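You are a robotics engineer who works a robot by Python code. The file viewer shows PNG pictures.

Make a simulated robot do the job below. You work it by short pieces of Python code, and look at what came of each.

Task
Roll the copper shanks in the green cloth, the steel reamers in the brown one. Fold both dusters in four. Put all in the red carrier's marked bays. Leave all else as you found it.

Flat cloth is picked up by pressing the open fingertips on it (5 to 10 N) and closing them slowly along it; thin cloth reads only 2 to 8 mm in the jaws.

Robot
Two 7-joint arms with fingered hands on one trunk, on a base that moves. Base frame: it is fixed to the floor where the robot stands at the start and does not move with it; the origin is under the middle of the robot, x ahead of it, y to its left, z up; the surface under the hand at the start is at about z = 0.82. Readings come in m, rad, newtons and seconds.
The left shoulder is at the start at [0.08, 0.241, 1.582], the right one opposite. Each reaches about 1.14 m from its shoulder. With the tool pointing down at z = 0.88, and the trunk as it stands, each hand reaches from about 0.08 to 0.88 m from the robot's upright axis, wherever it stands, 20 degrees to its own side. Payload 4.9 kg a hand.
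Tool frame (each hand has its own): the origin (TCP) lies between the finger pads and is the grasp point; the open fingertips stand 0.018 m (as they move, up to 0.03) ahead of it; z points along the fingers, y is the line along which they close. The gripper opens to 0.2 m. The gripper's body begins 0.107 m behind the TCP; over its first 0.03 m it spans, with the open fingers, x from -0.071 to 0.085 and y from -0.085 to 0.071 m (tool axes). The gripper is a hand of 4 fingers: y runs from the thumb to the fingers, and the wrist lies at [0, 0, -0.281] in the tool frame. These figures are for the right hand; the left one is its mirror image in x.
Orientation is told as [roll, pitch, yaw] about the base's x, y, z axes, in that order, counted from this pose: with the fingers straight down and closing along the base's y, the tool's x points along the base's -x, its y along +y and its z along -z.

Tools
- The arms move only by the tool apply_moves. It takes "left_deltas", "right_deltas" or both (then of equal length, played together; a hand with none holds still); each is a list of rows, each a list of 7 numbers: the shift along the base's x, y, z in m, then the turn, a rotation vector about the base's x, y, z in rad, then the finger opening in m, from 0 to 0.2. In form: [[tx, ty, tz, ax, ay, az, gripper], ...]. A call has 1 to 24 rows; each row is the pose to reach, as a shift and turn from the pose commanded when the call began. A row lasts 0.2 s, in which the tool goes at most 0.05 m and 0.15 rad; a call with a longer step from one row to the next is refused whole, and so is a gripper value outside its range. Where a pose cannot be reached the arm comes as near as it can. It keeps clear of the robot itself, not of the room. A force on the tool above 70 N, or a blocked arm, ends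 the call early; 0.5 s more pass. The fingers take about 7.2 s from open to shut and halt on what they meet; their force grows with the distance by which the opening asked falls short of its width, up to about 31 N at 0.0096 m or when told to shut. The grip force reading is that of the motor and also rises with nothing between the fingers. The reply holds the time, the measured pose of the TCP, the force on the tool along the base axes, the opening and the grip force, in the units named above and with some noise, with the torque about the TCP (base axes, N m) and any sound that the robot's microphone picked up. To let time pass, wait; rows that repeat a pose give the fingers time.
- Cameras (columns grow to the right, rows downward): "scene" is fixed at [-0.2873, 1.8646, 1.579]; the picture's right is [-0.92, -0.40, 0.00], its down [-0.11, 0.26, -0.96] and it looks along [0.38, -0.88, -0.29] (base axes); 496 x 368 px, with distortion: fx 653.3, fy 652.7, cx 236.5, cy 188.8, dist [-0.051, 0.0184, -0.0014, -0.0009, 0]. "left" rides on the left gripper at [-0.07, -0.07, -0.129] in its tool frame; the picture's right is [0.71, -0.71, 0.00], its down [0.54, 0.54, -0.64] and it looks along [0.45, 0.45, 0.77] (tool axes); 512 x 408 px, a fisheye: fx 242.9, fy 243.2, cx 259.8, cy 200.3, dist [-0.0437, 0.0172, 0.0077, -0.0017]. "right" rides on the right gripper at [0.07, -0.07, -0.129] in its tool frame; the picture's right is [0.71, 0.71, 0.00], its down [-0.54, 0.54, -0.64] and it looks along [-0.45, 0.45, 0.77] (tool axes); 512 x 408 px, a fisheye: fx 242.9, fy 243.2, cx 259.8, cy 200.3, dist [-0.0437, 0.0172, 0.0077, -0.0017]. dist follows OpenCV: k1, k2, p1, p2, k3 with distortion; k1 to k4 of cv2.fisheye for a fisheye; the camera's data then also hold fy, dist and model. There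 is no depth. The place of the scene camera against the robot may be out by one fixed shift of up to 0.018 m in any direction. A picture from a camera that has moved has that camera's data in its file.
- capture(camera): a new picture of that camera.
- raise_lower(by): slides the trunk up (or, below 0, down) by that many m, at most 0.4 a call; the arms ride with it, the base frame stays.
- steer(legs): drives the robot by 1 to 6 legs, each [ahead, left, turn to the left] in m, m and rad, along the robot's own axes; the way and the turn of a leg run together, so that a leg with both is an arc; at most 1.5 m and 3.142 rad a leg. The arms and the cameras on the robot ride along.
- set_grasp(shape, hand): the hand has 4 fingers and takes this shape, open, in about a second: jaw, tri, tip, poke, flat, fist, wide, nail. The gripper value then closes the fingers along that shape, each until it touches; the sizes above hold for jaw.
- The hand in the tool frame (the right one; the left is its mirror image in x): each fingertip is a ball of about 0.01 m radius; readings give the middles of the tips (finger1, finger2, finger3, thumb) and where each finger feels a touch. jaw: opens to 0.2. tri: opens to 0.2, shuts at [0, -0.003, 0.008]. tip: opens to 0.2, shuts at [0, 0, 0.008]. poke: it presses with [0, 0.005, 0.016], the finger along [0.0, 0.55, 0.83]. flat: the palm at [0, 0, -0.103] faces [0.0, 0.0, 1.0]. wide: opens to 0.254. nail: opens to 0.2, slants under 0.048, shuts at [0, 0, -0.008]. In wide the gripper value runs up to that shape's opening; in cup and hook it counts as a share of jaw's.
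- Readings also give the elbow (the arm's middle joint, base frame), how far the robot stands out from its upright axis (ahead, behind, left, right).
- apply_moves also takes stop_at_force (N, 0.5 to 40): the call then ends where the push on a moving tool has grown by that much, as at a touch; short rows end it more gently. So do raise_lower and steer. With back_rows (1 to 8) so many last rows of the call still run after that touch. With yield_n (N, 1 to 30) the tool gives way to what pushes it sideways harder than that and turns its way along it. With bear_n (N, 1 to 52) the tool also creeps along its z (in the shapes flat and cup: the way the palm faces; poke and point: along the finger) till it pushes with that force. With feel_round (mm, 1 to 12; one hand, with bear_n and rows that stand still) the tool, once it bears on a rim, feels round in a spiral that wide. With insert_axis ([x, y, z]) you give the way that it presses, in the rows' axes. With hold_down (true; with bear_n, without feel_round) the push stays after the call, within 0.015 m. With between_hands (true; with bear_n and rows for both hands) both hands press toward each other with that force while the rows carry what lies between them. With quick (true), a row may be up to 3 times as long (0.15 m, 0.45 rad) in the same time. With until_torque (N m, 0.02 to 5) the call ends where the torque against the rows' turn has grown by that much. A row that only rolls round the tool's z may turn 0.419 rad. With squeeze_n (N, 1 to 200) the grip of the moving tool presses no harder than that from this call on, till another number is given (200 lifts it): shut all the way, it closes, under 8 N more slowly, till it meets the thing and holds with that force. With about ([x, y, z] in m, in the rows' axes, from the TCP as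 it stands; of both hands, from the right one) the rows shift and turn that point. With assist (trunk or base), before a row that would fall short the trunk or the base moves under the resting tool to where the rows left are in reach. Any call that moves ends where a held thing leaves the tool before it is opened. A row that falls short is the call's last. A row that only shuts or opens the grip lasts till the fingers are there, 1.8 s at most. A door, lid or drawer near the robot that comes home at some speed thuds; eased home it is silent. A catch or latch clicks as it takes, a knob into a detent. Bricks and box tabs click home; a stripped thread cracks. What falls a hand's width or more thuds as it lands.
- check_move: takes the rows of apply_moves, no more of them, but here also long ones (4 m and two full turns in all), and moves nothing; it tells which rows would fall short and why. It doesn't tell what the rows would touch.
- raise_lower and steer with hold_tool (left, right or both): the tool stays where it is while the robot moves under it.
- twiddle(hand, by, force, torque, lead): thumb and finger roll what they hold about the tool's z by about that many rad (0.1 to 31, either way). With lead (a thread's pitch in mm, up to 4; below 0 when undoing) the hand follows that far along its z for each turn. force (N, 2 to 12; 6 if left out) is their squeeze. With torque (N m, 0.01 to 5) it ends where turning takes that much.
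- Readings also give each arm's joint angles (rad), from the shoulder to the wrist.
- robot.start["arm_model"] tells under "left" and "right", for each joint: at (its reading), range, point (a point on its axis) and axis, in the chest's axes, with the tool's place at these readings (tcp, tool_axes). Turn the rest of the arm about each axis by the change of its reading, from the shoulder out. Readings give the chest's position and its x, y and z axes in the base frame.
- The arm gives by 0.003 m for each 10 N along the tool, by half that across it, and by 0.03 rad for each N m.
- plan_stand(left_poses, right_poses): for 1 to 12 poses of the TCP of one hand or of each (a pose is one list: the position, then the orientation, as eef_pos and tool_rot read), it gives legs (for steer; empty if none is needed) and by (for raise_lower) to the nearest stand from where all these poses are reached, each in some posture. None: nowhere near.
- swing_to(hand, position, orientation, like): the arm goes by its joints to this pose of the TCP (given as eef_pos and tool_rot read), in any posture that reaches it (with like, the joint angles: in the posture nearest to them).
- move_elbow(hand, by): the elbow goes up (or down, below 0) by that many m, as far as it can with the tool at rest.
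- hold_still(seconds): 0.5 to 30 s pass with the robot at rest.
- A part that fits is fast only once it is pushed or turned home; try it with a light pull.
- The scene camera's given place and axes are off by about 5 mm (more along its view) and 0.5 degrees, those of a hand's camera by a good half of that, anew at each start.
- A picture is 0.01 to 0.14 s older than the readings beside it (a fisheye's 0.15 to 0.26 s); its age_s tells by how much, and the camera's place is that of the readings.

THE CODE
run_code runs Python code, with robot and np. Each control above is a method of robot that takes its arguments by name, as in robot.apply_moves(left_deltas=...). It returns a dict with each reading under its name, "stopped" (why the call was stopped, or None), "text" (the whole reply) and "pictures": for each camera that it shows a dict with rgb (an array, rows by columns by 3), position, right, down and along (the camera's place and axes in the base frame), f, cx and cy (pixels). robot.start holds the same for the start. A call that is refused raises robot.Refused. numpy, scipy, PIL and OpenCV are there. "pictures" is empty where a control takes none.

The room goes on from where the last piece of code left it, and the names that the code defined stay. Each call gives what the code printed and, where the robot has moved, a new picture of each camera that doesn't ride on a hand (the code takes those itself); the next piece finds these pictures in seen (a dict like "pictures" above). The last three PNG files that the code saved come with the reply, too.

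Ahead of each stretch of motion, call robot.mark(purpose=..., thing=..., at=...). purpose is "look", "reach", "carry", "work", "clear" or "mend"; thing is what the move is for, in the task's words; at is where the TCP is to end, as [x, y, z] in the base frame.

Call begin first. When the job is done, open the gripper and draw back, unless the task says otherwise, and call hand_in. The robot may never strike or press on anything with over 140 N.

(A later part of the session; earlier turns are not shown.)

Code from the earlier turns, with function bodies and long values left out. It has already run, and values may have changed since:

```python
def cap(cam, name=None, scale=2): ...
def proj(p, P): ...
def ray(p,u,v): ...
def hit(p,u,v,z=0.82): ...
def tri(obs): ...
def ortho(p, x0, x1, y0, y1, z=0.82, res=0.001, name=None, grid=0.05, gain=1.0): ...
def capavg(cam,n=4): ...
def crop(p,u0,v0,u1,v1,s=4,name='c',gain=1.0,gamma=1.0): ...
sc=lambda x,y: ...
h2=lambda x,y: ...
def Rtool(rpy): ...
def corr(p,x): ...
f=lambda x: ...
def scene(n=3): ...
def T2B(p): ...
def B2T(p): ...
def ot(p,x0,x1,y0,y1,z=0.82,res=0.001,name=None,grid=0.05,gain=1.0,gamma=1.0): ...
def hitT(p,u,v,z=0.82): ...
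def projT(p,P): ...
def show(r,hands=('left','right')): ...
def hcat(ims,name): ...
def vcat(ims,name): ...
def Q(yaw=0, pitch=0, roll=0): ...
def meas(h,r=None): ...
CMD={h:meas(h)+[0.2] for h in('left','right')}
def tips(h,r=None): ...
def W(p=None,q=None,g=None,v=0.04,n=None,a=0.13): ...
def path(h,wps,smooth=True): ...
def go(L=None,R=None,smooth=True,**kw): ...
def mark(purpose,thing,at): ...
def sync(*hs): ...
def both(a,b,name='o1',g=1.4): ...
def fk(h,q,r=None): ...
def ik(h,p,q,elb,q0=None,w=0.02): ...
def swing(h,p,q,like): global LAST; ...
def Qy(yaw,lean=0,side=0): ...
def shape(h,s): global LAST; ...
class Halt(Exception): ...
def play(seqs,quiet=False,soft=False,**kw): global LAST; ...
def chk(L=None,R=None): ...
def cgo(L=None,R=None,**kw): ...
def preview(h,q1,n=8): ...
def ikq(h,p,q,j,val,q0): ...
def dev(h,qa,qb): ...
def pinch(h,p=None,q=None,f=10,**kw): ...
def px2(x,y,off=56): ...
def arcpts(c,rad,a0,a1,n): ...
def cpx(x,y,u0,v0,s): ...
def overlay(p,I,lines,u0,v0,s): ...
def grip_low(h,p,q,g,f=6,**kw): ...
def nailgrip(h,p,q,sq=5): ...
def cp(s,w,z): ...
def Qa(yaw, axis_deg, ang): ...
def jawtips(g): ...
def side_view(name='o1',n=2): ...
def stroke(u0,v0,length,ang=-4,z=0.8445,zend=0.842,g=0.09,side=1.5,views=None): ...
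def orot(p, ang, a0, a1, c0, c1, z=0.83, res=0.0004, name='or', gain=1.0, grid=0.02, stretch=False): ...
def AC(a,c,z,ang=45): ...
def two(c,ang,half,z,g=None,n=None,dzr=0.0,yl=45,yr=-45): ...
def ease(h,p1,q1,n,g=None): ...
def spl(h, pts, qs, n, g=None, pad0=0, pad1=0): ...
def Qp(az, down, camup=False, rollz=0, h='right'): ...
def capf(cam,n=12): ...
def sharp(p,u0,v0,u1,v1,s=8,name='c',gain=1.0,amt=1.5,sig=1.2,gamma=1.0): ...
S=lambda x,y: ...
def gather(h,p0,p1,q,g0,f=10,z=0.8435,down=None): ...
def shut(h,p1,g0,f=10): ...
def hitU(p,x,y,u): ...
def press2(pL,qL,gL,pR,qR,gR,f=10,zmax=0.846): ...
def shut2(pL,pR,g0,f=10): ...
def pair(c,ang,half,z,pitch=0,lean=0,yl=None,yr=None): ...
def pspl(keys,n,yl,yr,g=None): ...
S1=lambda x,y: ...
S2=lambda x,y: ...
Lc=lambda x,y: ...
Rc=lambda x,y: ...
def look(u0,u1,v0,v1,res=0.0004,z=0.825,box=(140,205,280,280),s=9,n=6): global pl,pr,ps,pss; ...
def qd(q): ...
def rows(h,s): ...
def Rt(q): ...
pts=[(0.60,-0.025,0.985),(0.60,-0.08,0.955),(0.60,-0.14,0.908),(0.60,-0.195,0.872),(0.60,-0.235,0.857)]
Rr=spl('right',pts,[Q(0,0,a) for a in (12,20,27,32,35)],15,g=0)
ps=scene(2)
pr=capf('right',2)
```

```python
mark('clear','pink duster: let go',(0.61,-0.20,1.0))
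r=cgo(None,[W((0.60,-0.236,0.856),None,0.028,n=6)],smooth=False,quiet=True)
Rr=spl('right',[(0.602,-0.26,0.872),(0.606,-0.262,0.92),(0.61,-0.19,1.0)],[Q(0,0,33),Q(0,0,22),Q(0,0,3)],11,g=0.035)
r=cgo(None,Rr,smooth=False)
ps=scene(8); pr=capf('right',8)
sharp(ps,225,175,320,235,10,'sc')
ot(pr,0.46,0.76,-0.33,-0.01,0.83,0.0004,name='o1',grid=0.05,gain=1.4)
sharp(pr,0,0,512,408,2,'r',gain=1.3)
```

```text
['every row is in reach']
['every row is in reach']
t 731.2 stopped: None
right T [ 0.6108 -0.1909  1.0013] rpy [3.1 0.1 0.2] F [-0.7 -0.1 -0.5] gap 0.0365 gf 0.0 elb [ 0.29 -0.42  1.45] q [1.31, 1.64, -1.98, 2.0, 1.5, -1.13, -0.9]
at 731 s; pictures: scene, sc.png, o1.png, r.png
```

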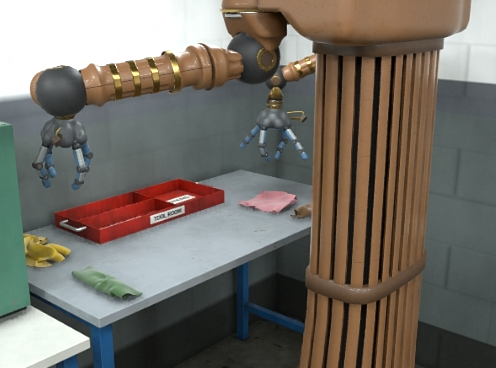

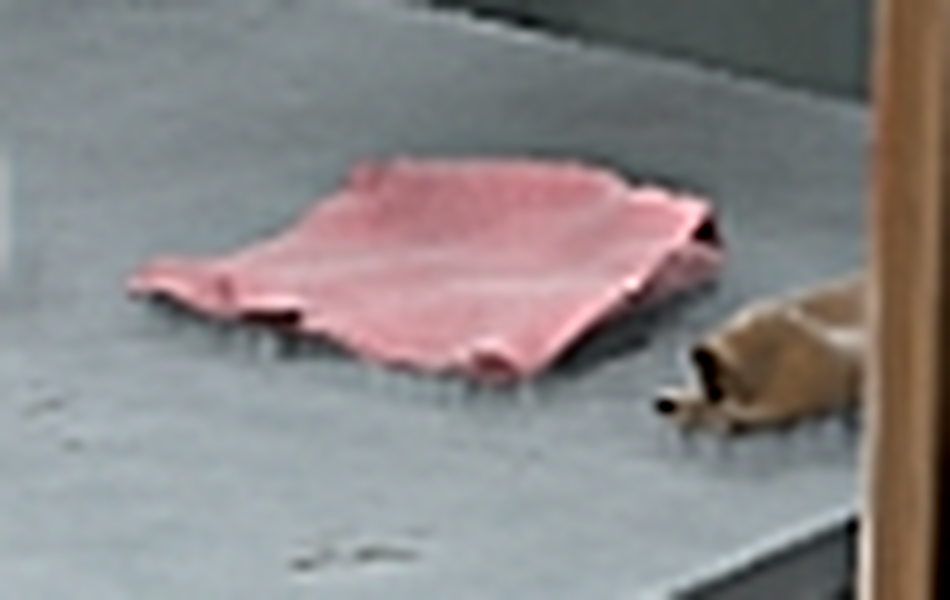

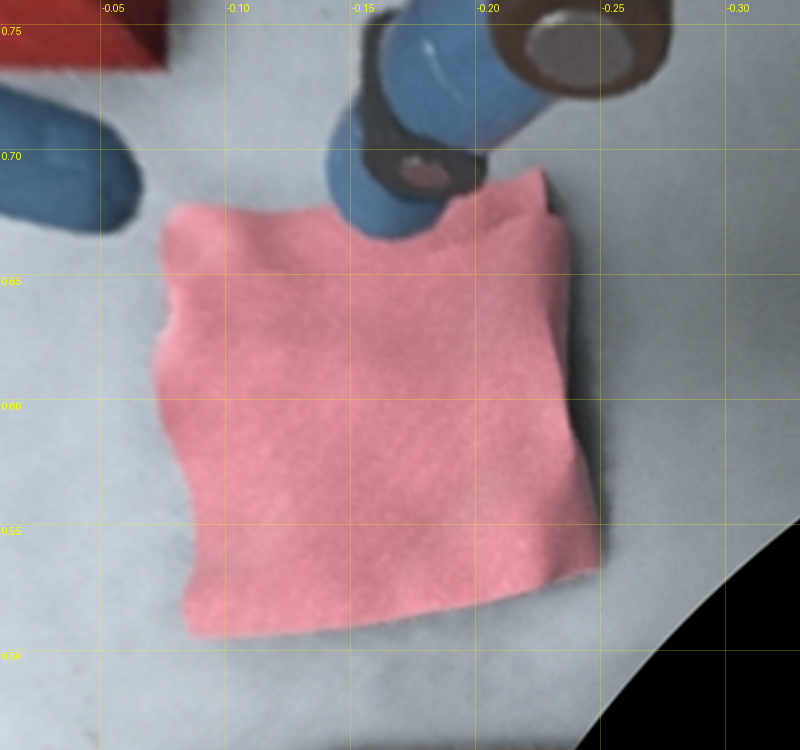

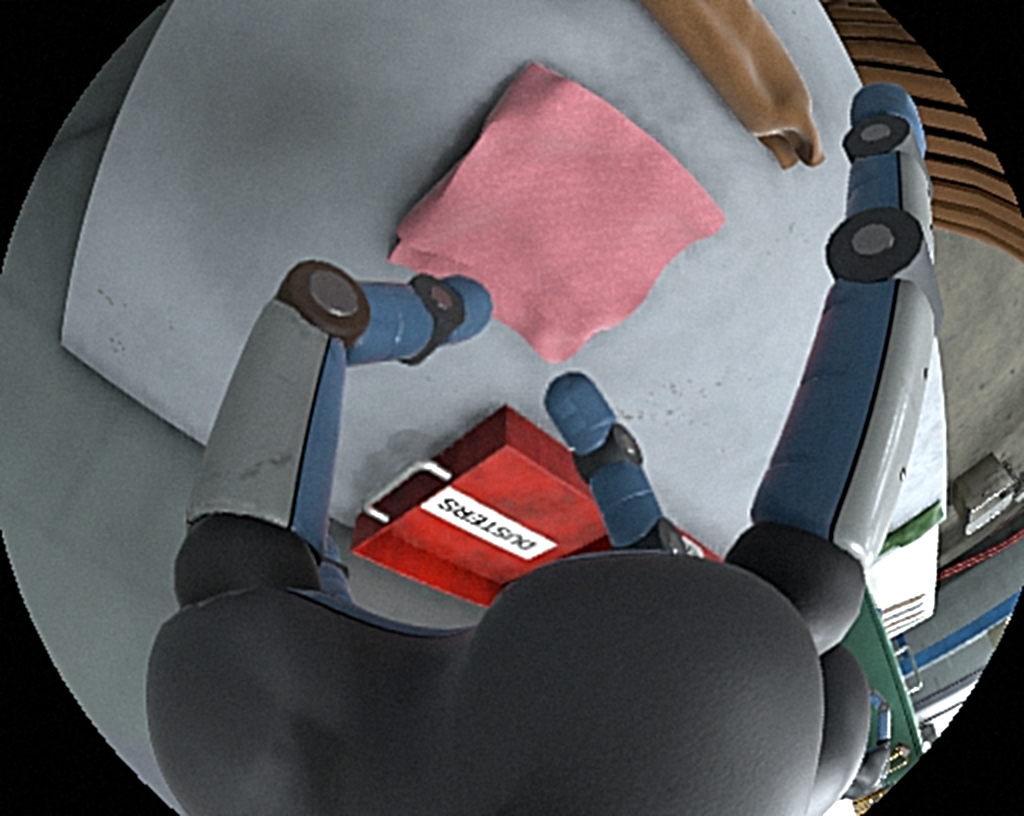

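```python
pl=capf('left',14)
sharp(pl,240,40,390,180,7,'l',gain=1.6,amt=1.3)
ot(pl,0.66,1.0,0.54,0.86,0.835,0.0004,name='o1',grid=0.02,gain=1.6)
ps=scene(12)
sharp(ps,15,225,85,275,14,'sc')
```

```text
at 731 s; pictures: l.png, o1.png, sc.png
```

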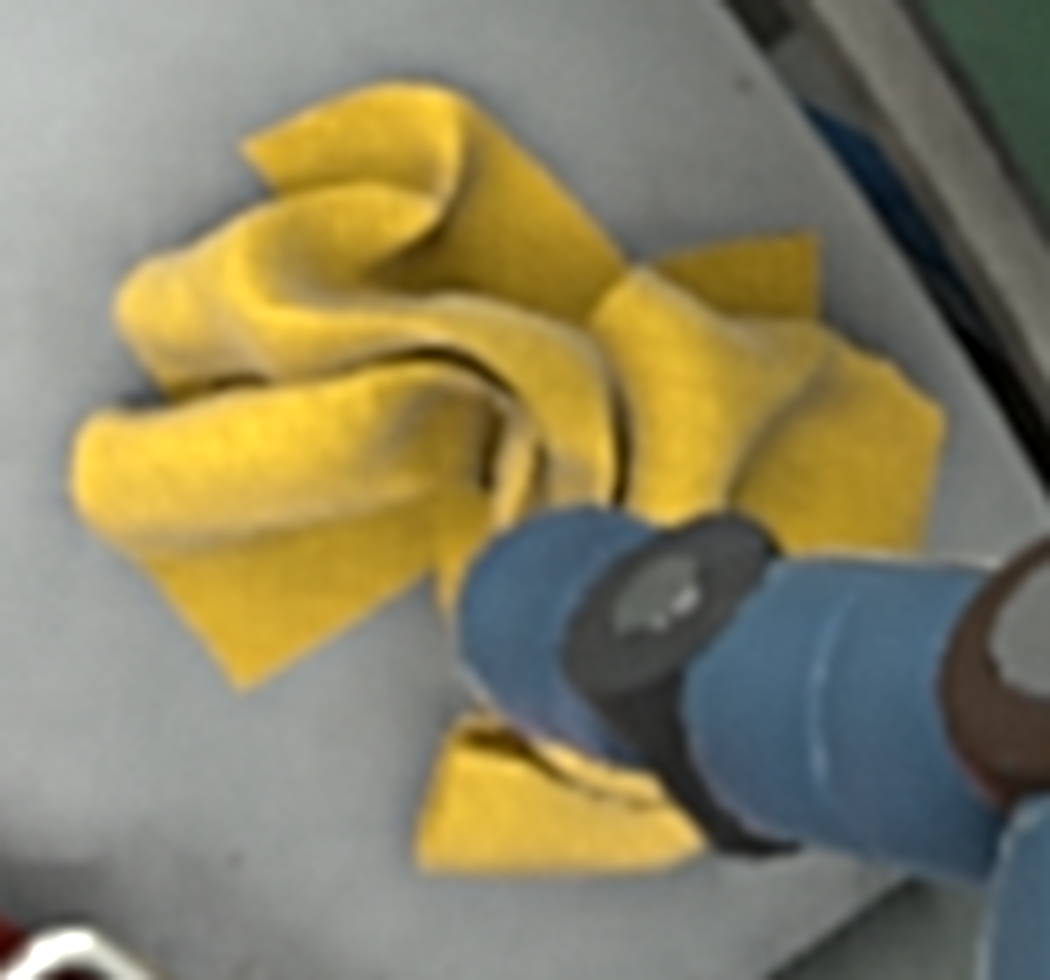

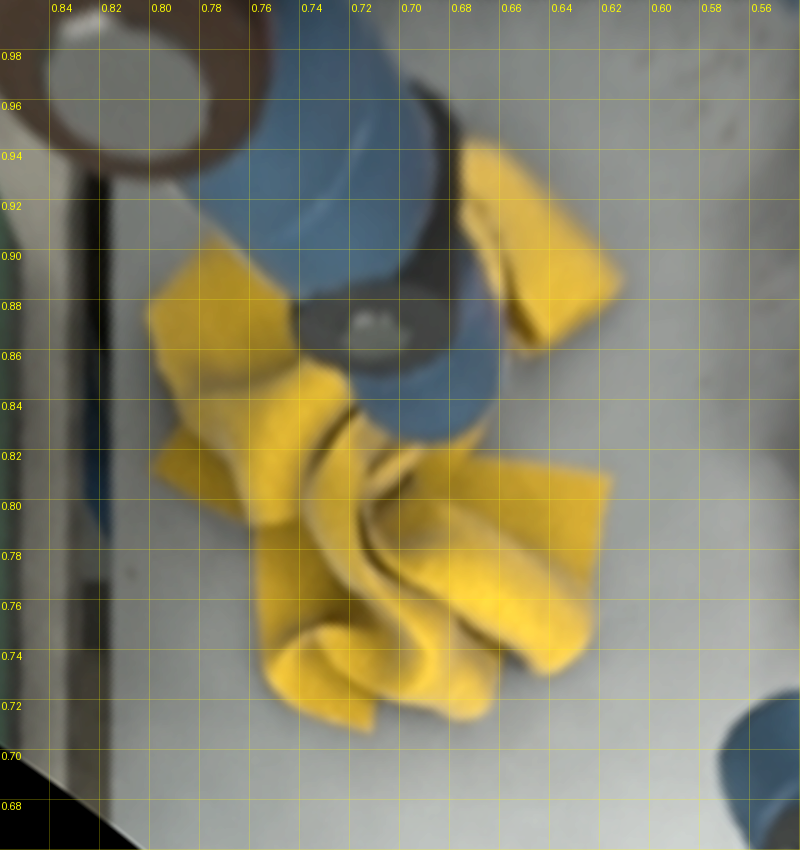

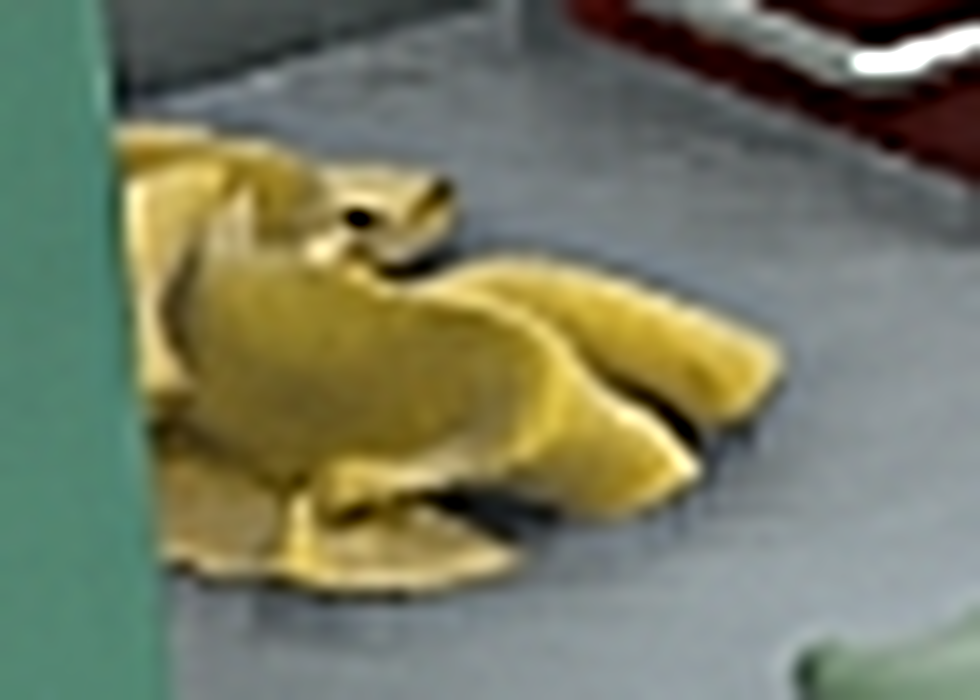

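```python
mark('reach','yellow duster: its flat corner',(0.798,0.632,0.84))
Lr=spl('left',[(0.755,0.645,1.01),(0.79,0.633,0.935)],[Q(180,-6),Q(180,-3)],11,g=0.03)
r=cgo(Lr,None,smooth=False)
pl=capf('left',10)
sharp(pl,0,0,512,408,2,'l',gain=1.5)
ot(pl,0.66,1.0,0.54,0.86,0.823,0.0004,name='o1',grid=0.02,gain=1.7)
```

```text
['every row is in reach']
t 734.3 stopped: None
left T [0.7892 0.6323 0.9347] rpy [-1.000e-01  3.000e+00  1.799e+02] F [-2.   0.8 -1.2] gap 0.0296 gf 0.1 elb [0.41 0.82 1.31] q [0.98, 1.31, -1.77, 1.52, 1.28, -1.32, -0.98]
at 734 s; pictures: scene, l.png, o1.png
```

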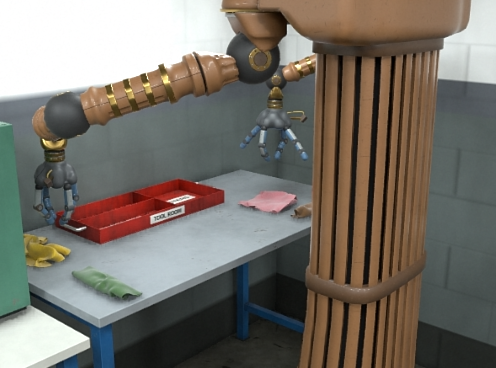

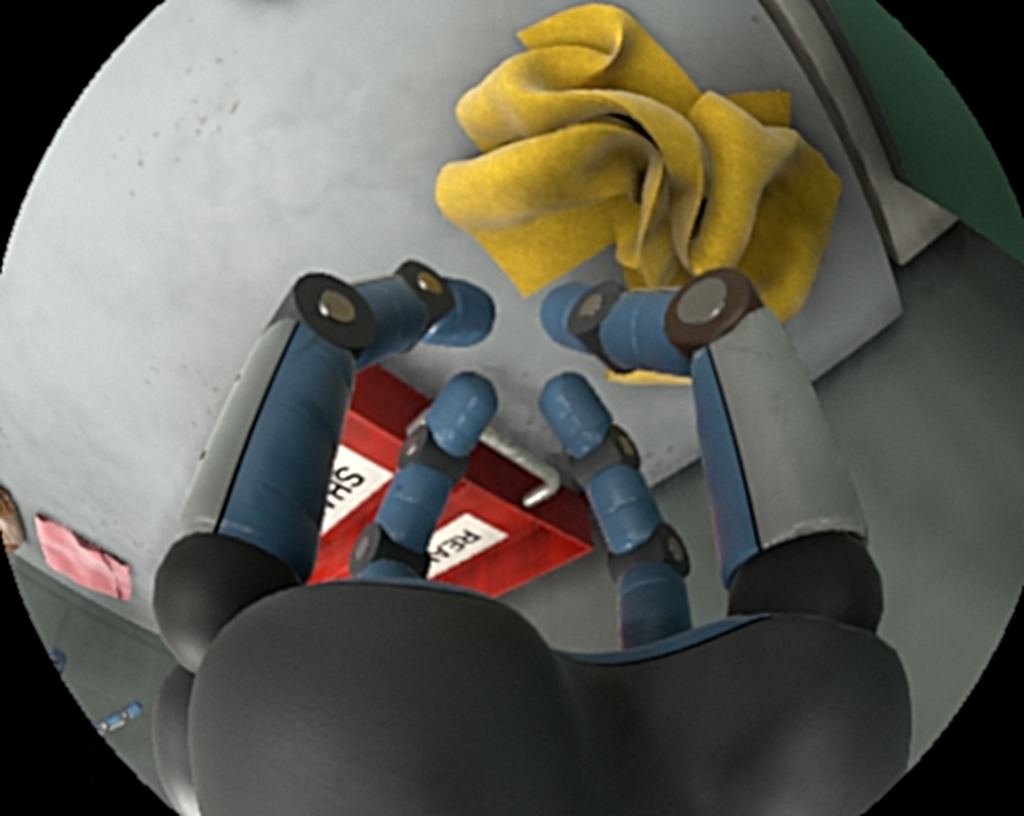

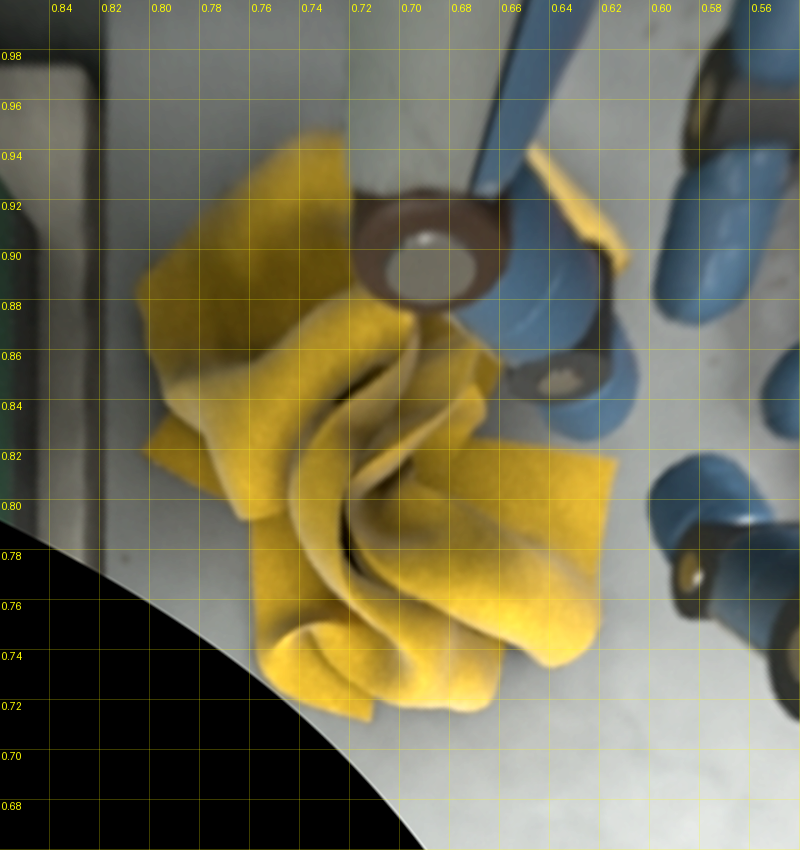

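```python
r=cgo([W((0.802,0.636,0.87),Q(180,0),0.0,n=4),W((0.802,0.636,0.846),Q(180,0),0.0,n=3)],None,quiet=True)
r=go([W(None,None,0.0,n=3)],None,smooth=False,bear_n=6)
mark('carry','yellow duster: slide it into the free middle',(0.58,0.15,0.84))
z=CMD['left'][0][2]; print(z)
Lr=spl('left',[(0.78,0.603,z),(0.72,0.578,z),(0.665,0.53,z),(0.635,0.45,z)],[Q(180,0)]*4,16,g=0)
r=cgo(Lr,None,smooth=False,bear_n=6)
ps=scene(4); pl=capf('left',4)
sharp(ps,20,190,200,310,6,'sc')
sharp(pl,0,0,512,408,2,'l',gain=1.4)
```

```text
['every row is in reach']
t 737.2 stopped: None
left T [0.8017 0.6354 0.8414] rpy [-1.000e-01  2.000e-01  1.799e+02] F [-1.1  1.4  6.7] gap 0.0 gf 31.0 elb [0.43 0.78 1.26] q [0.88, 1.2, -1.8, 1.26, 1.26, -1.25, -1.09]
0.8413999999999999
['every row is in reach']
t 740.9 stopped: None
left T [0.6353 0.4495 0.8413] rpy [ 1.000e-01 -1.000e-01  1.799e+02] F [0.8 2.1 5.8] gap 0.0 gf 31.3 elb [0.39 0.78 1.21] q [0.96, 1.08, -1.92, 1.85, 0.99, -1.41, -0.54]
at 741 s; pictures: scene, sc.png, l.png
```

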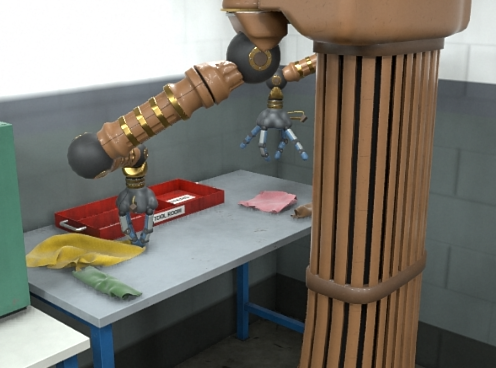

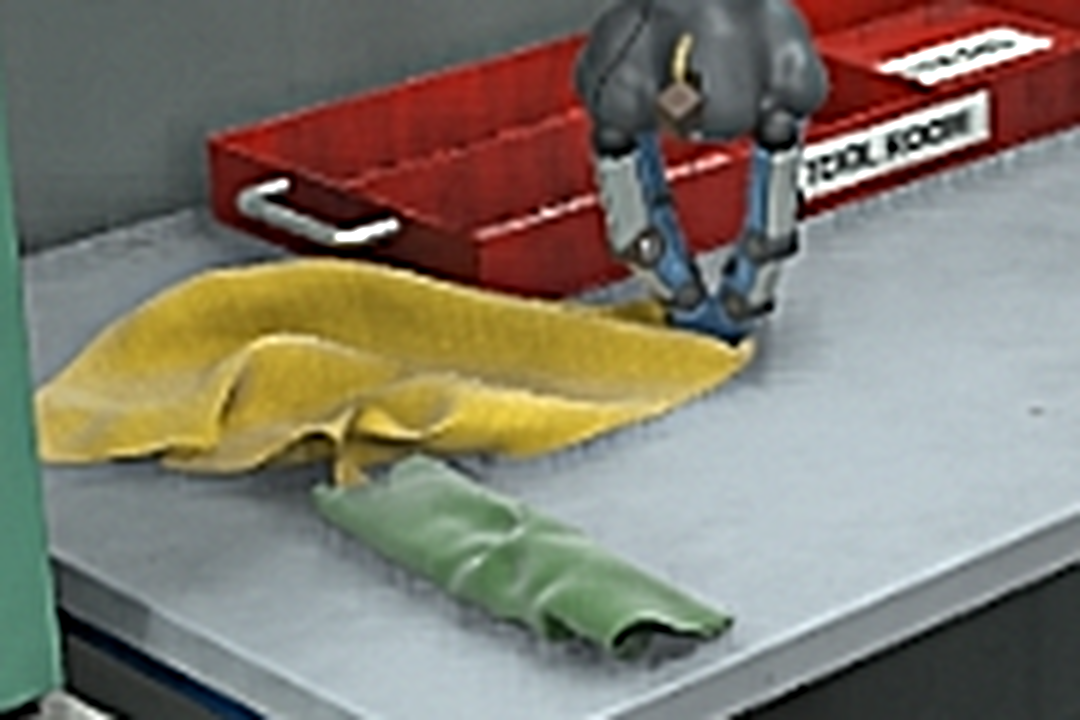

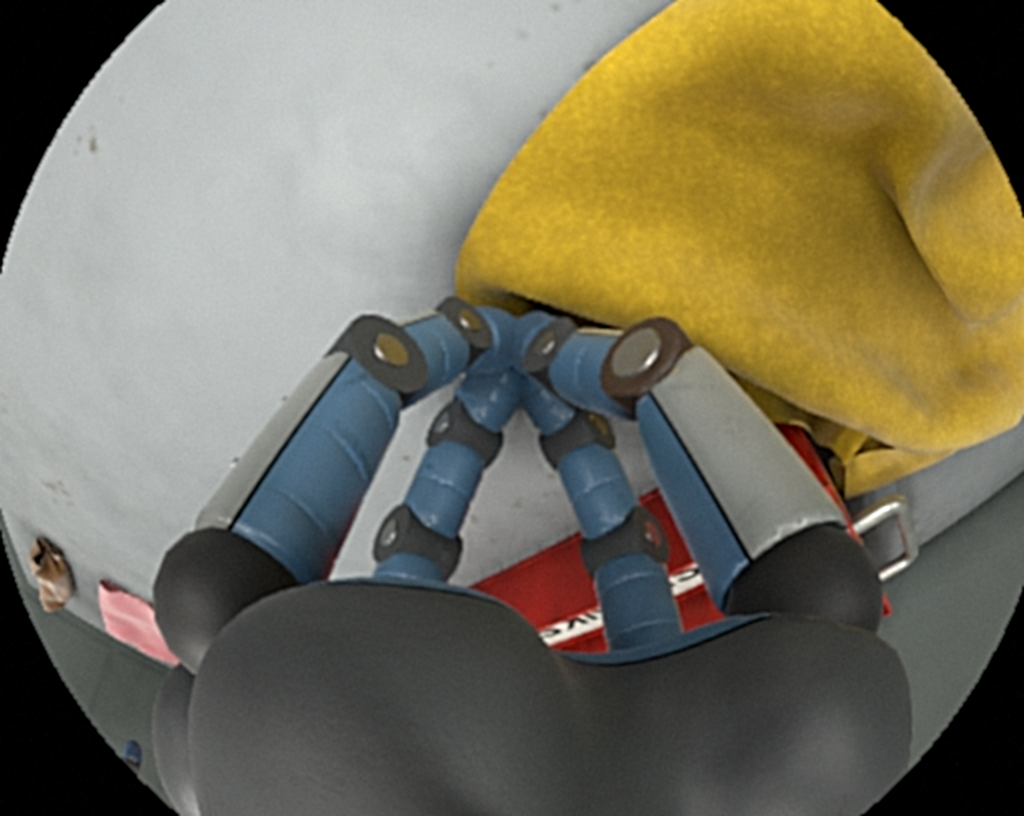

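```python
z=CMD['left'][0][2]
Lr=spl('left',[(0.615,0.33,z),(0.595,0.20,z),(0.58,0.10,z)],[Q(175,0),Q(168,0),Q(160,0)],16,g=0)
r=cgo(Lr,None,smooth=False,bear_n=6)
ps=scene(6); pl=capf('left',6); pr=capf('right',6)
sharp(ps,80,190,280,300,6,'sc')
sharp(pl,0,0,512,408,2,'l',gain=1.4)
sharp(pr,200,120,512,408,3,'r',gain=1.4)
```

```text
['every row is in reach']
t 744.7 stopped: None
left T [0.5801 0.1    0.8413] rpy [ -0.3   0.  160.2] F [0.5 2.1 5.5] gap 0.0 gf 30.5 elb [0.5  0.51 1.18] q [0.17, 0.96, -1.67, 1.59, 0.95, -1.51, -0.44]
at 745 s; pictures: scene, sc.png, l.png, r.png
```

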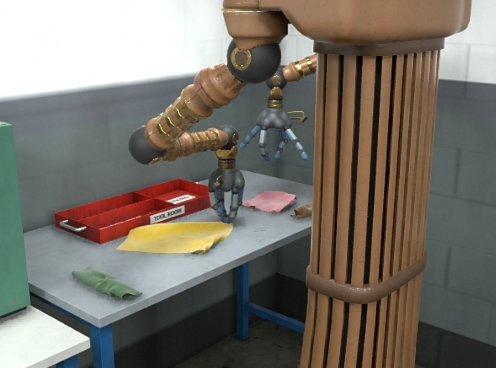

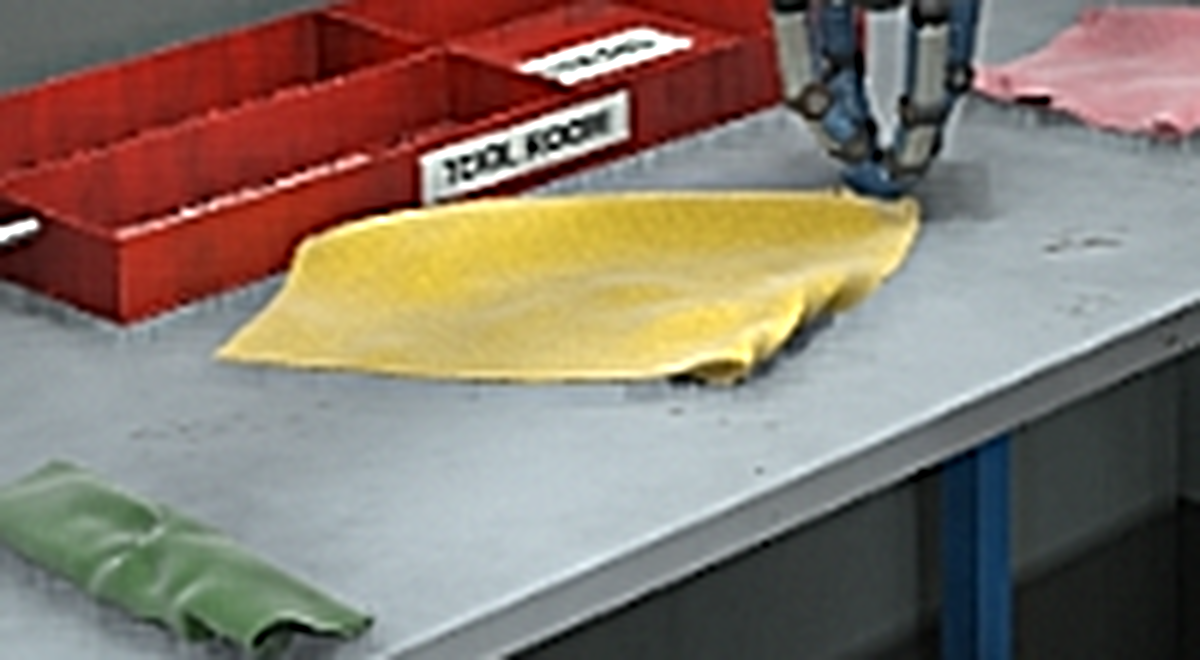

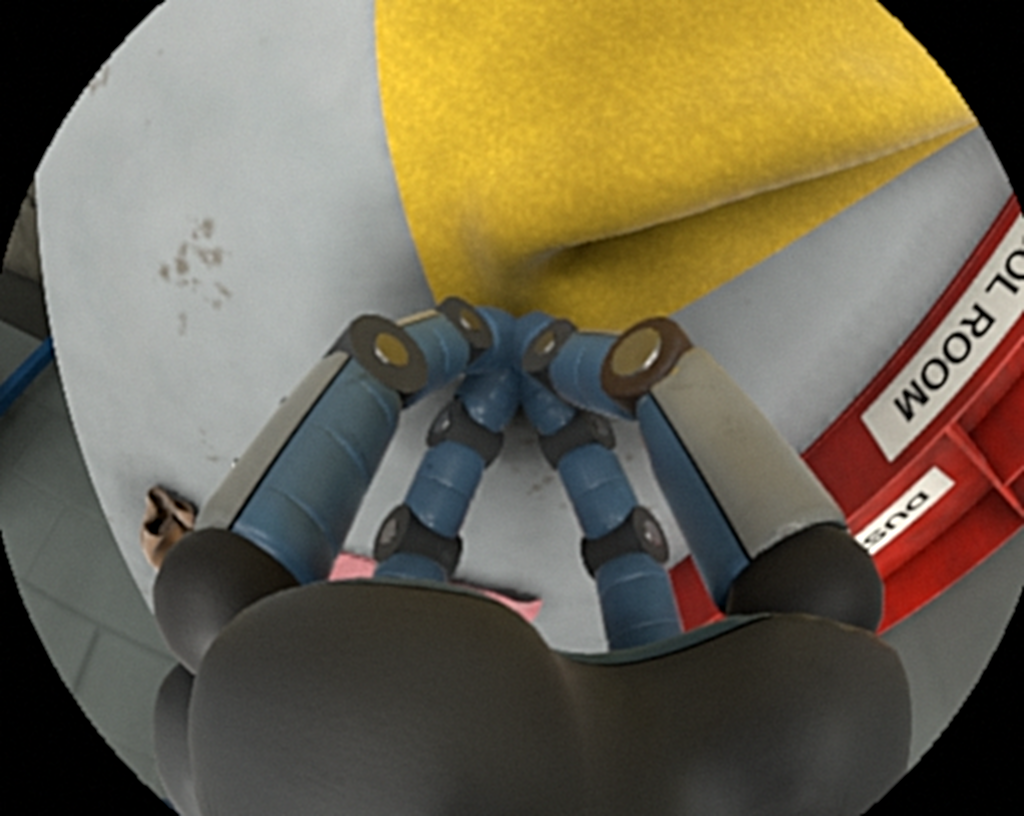

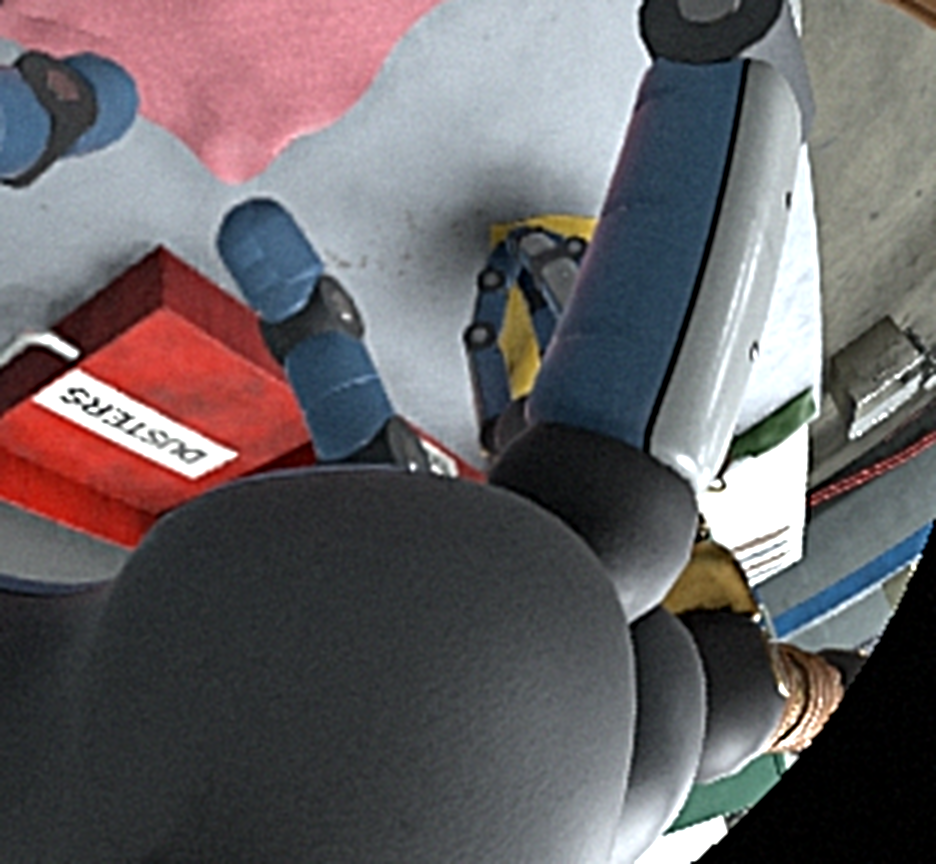

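```python
for nm,(x,y) in dict(B=(745,380),B2=(680,378),C=(215,355),D=(305,243),e1=(800,315),e2=(870,290),e3=(918,225),e4=(450,378)).items():
    print(nm,hitT(ps,80+x/6,190+y/6,0.823).round(3),hitT(ps,80+x/6,190+y/6,0.835).round(3))
mark('reach','yellow duster: near corner',(0.45,0.33,0.845))
Lr=spl('left',[(0.575,0.11,0.885),(0.54,0.22,0.98),(0.50,0.34,1.03)],[Q(160,0),Q(168,3),Q(180,8)],13,g=0.07)
r=cgo(Lr,None,smooth=False)
ps=scene(8); pl=capf('left',8)
sharp(ps,100,200,260,280,7,'sc')
sharp(pl,0,0,512,408,2,'l',gain=1.3)
ot(pl,0.35,0.78,0.03,0.60,0.825,0.0006,name='o1',grid=0.05,gain=1.4)
```

```text
B [0.439 0.358 0.823] [0.419 0.379 0.835]
B2 [0.466 0.377 0.823] [0.445 0.398 0.835]
C [0.666 0.512 0.823] [0.642 0.531 0.835]
D [0.757 0.375 0.823] [0.732 0.395 0.835]
e1 [0.479 0.274 0.823] [0.458 0.297 0.835]
e2 [0.475 0.223 0.823] [0.455 0.246 0.835]
e3 [0.522 0.131 0.823] [0.501 0.155 0.835]
e4 [0.553 0.454 0.823] [0.531 0.473 0.835]
['every row is in reach']
t 748.4 stopped: None
left T [0.4993 0.34   1.0273] rpy [  0.2  -8.2 179.9] F [-0.   0.7 -1. ] gap 0.0699 gf 0.1 elb [0.47 0.75 1.28] q [0.78, 1.23, -1.73, 2.27, 1.34, -1.68, -0.06]
at 748 s; pictures: scene, sc.png, l.png, o1.png
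```

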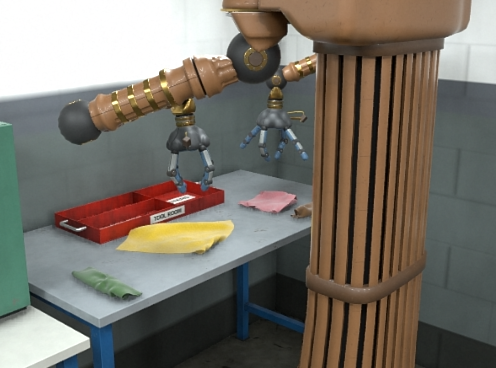

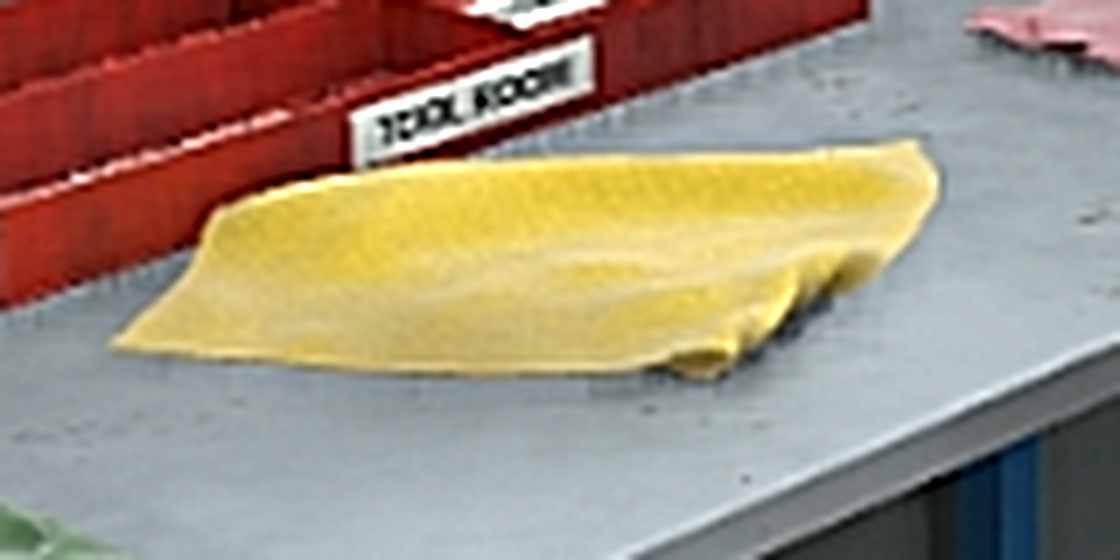

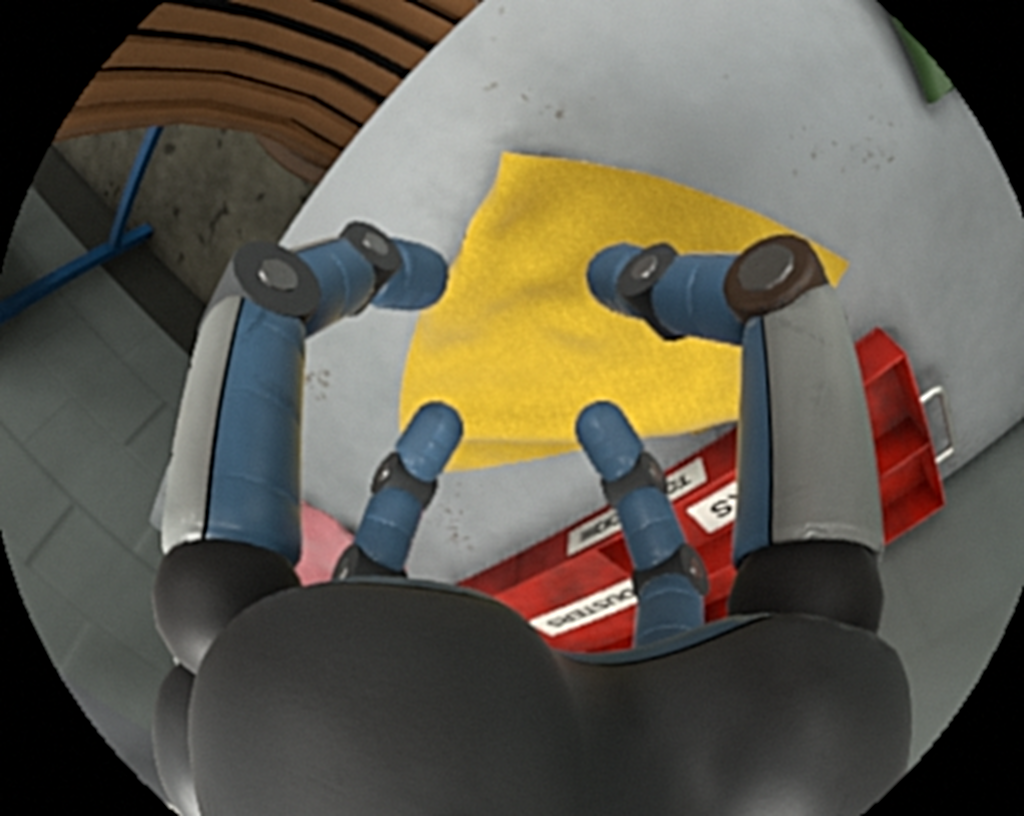

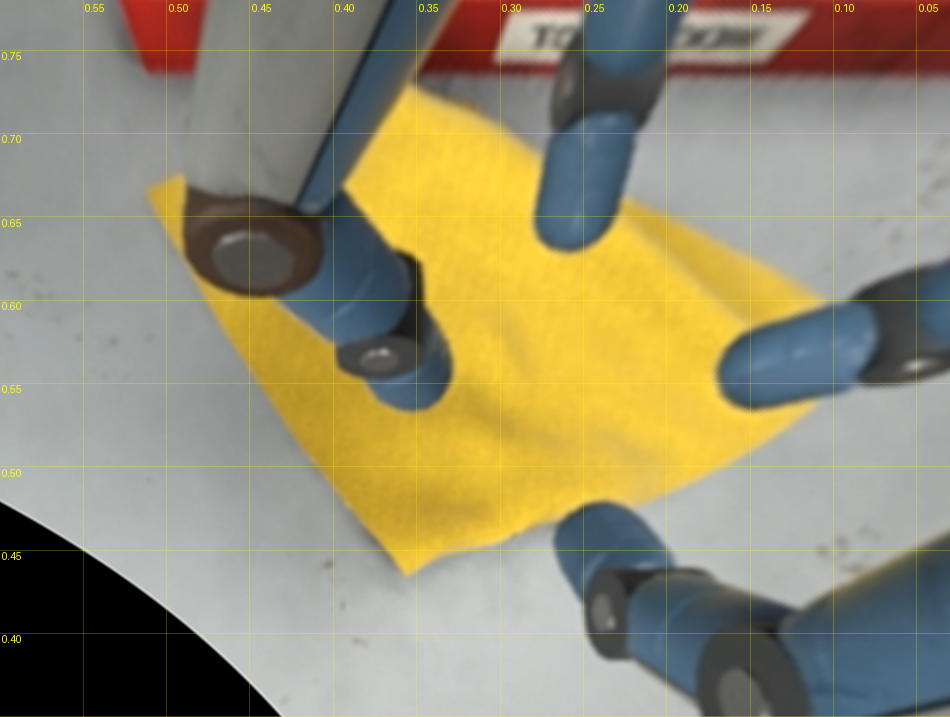

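```python
mark('reach','yellow duster: draw the tucked corner out',(0.52,0.364,0.842))
Lr=spl('left',[(0.51,0.355,0.96),(0.52,0.364,0.90)],[Q(190,4),Q(200,0)],12,g=0.012)
r=cgo(Lr,None,smooth=False)
pl=capf('left',10); ps=scene(12)
sharp(pl,0,0,512,408,2,'l',gain=1.3)
sharp(ps,180,228,235,262,16,'sc')
ot(pl,0.38,0.60,0.20,0.48,0.826,0.0003,name='o1',grid=0.02,gain=1.3)
```

```text
['every row is in reach']
t 751.1 stopped: None
left T [0.5193 0.3652 0.8975] rpy [ 1.000e-01 -2.000e-01 -1.598e+02] F [-0.4  1.  -0.1] gap 0.0122 gf 0.1 elb [0.41 0.77 1.21] q [0.9, 1.09, -1.98, 2.18, 0.95, -1.54, 0.18]
at 751 s; pictures: scene, l.png, sc.png, o1.png
```

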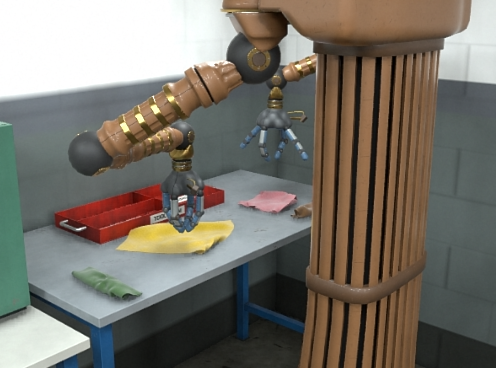

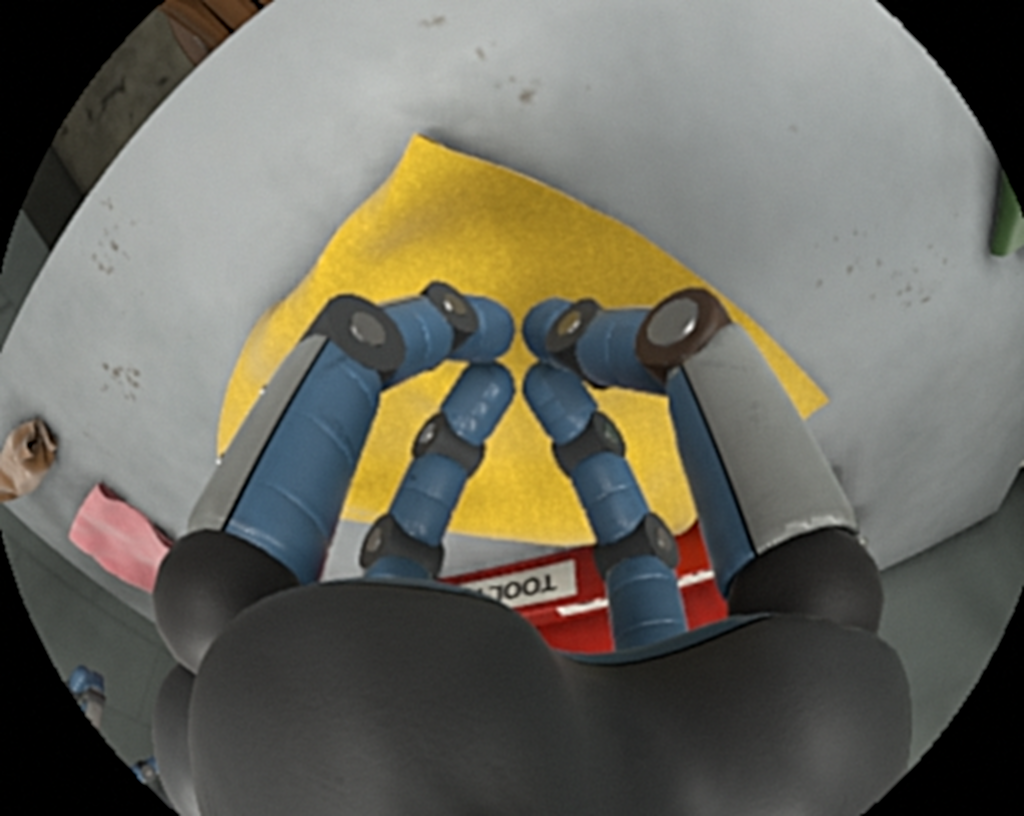

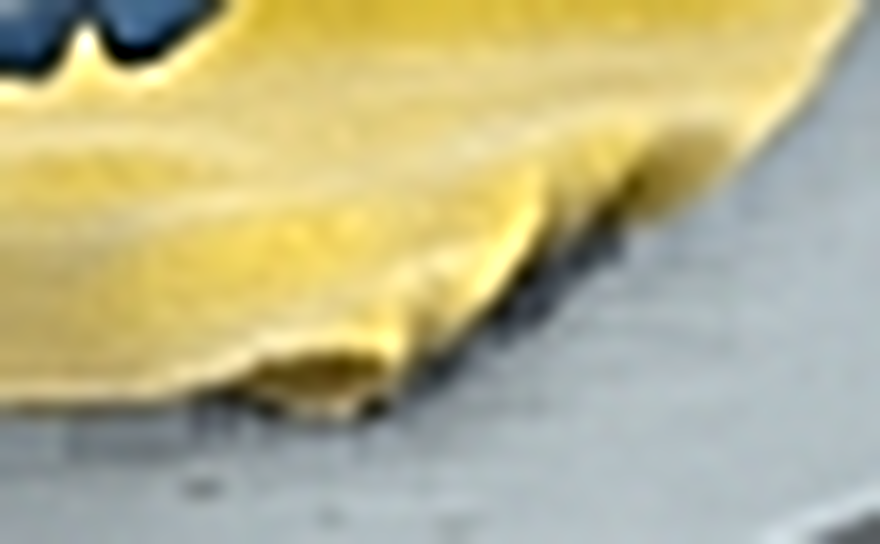

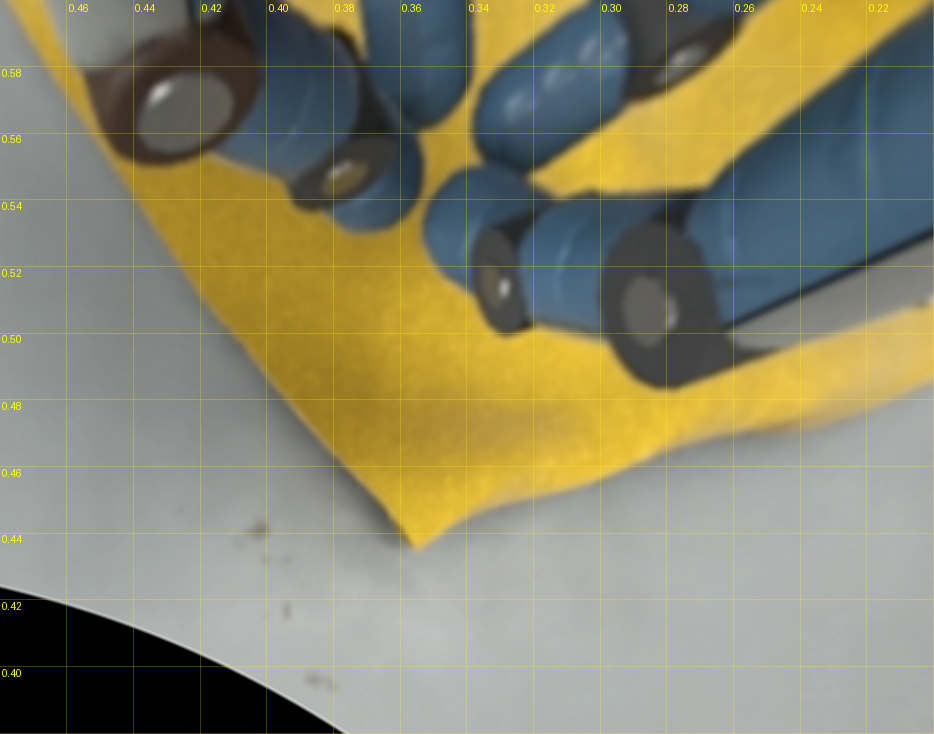

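```python
r=cgo([W((0.52,0.368,0.846),Q(200,0),0.0,n=5)],None,quiet=True)
r=go([W(None,None,0.0,n=2)],None,smooth=False,bear_n=5,quiet=True)
mark('work','yellow duster: draw the tucked corner out',(0.60,0.42,0.842))
z=CMD['left'][0][2]; print(z)
Lr=spl('left',[(0.56,0.393,z),(0.60,0.42,z)],[Q(200,0)]*2,10,g=0)
r=cgo(Lr,None,smooth=False,bear_n=5)
ps=scene(8); pl=capf('left',6)
sharp(ps,100,200,260,280,7,'sc')
sharp(pl,0,0,512,408,2,'l',gain=1.3)
```

```text
['every row is in reach']
!! off left [-0.001   0.0012 -0.0029]
0.8409999999999999
['every row is in reach']
t 755.9 stopped: None
left T [0.6    0.42   0.8408] rpy [-1.0e-01  1.0e-01 -1.6e+02] F [-2.4 -0.3  5.4] gap 0.0 gf 30.7 elb [0.4  0.78 1.22] q [0.93, 1.1, -1.98, 1.93, 0.97, -1.4, -0.06]
at 756 s; pictures: scene, sc.png, l.png
```

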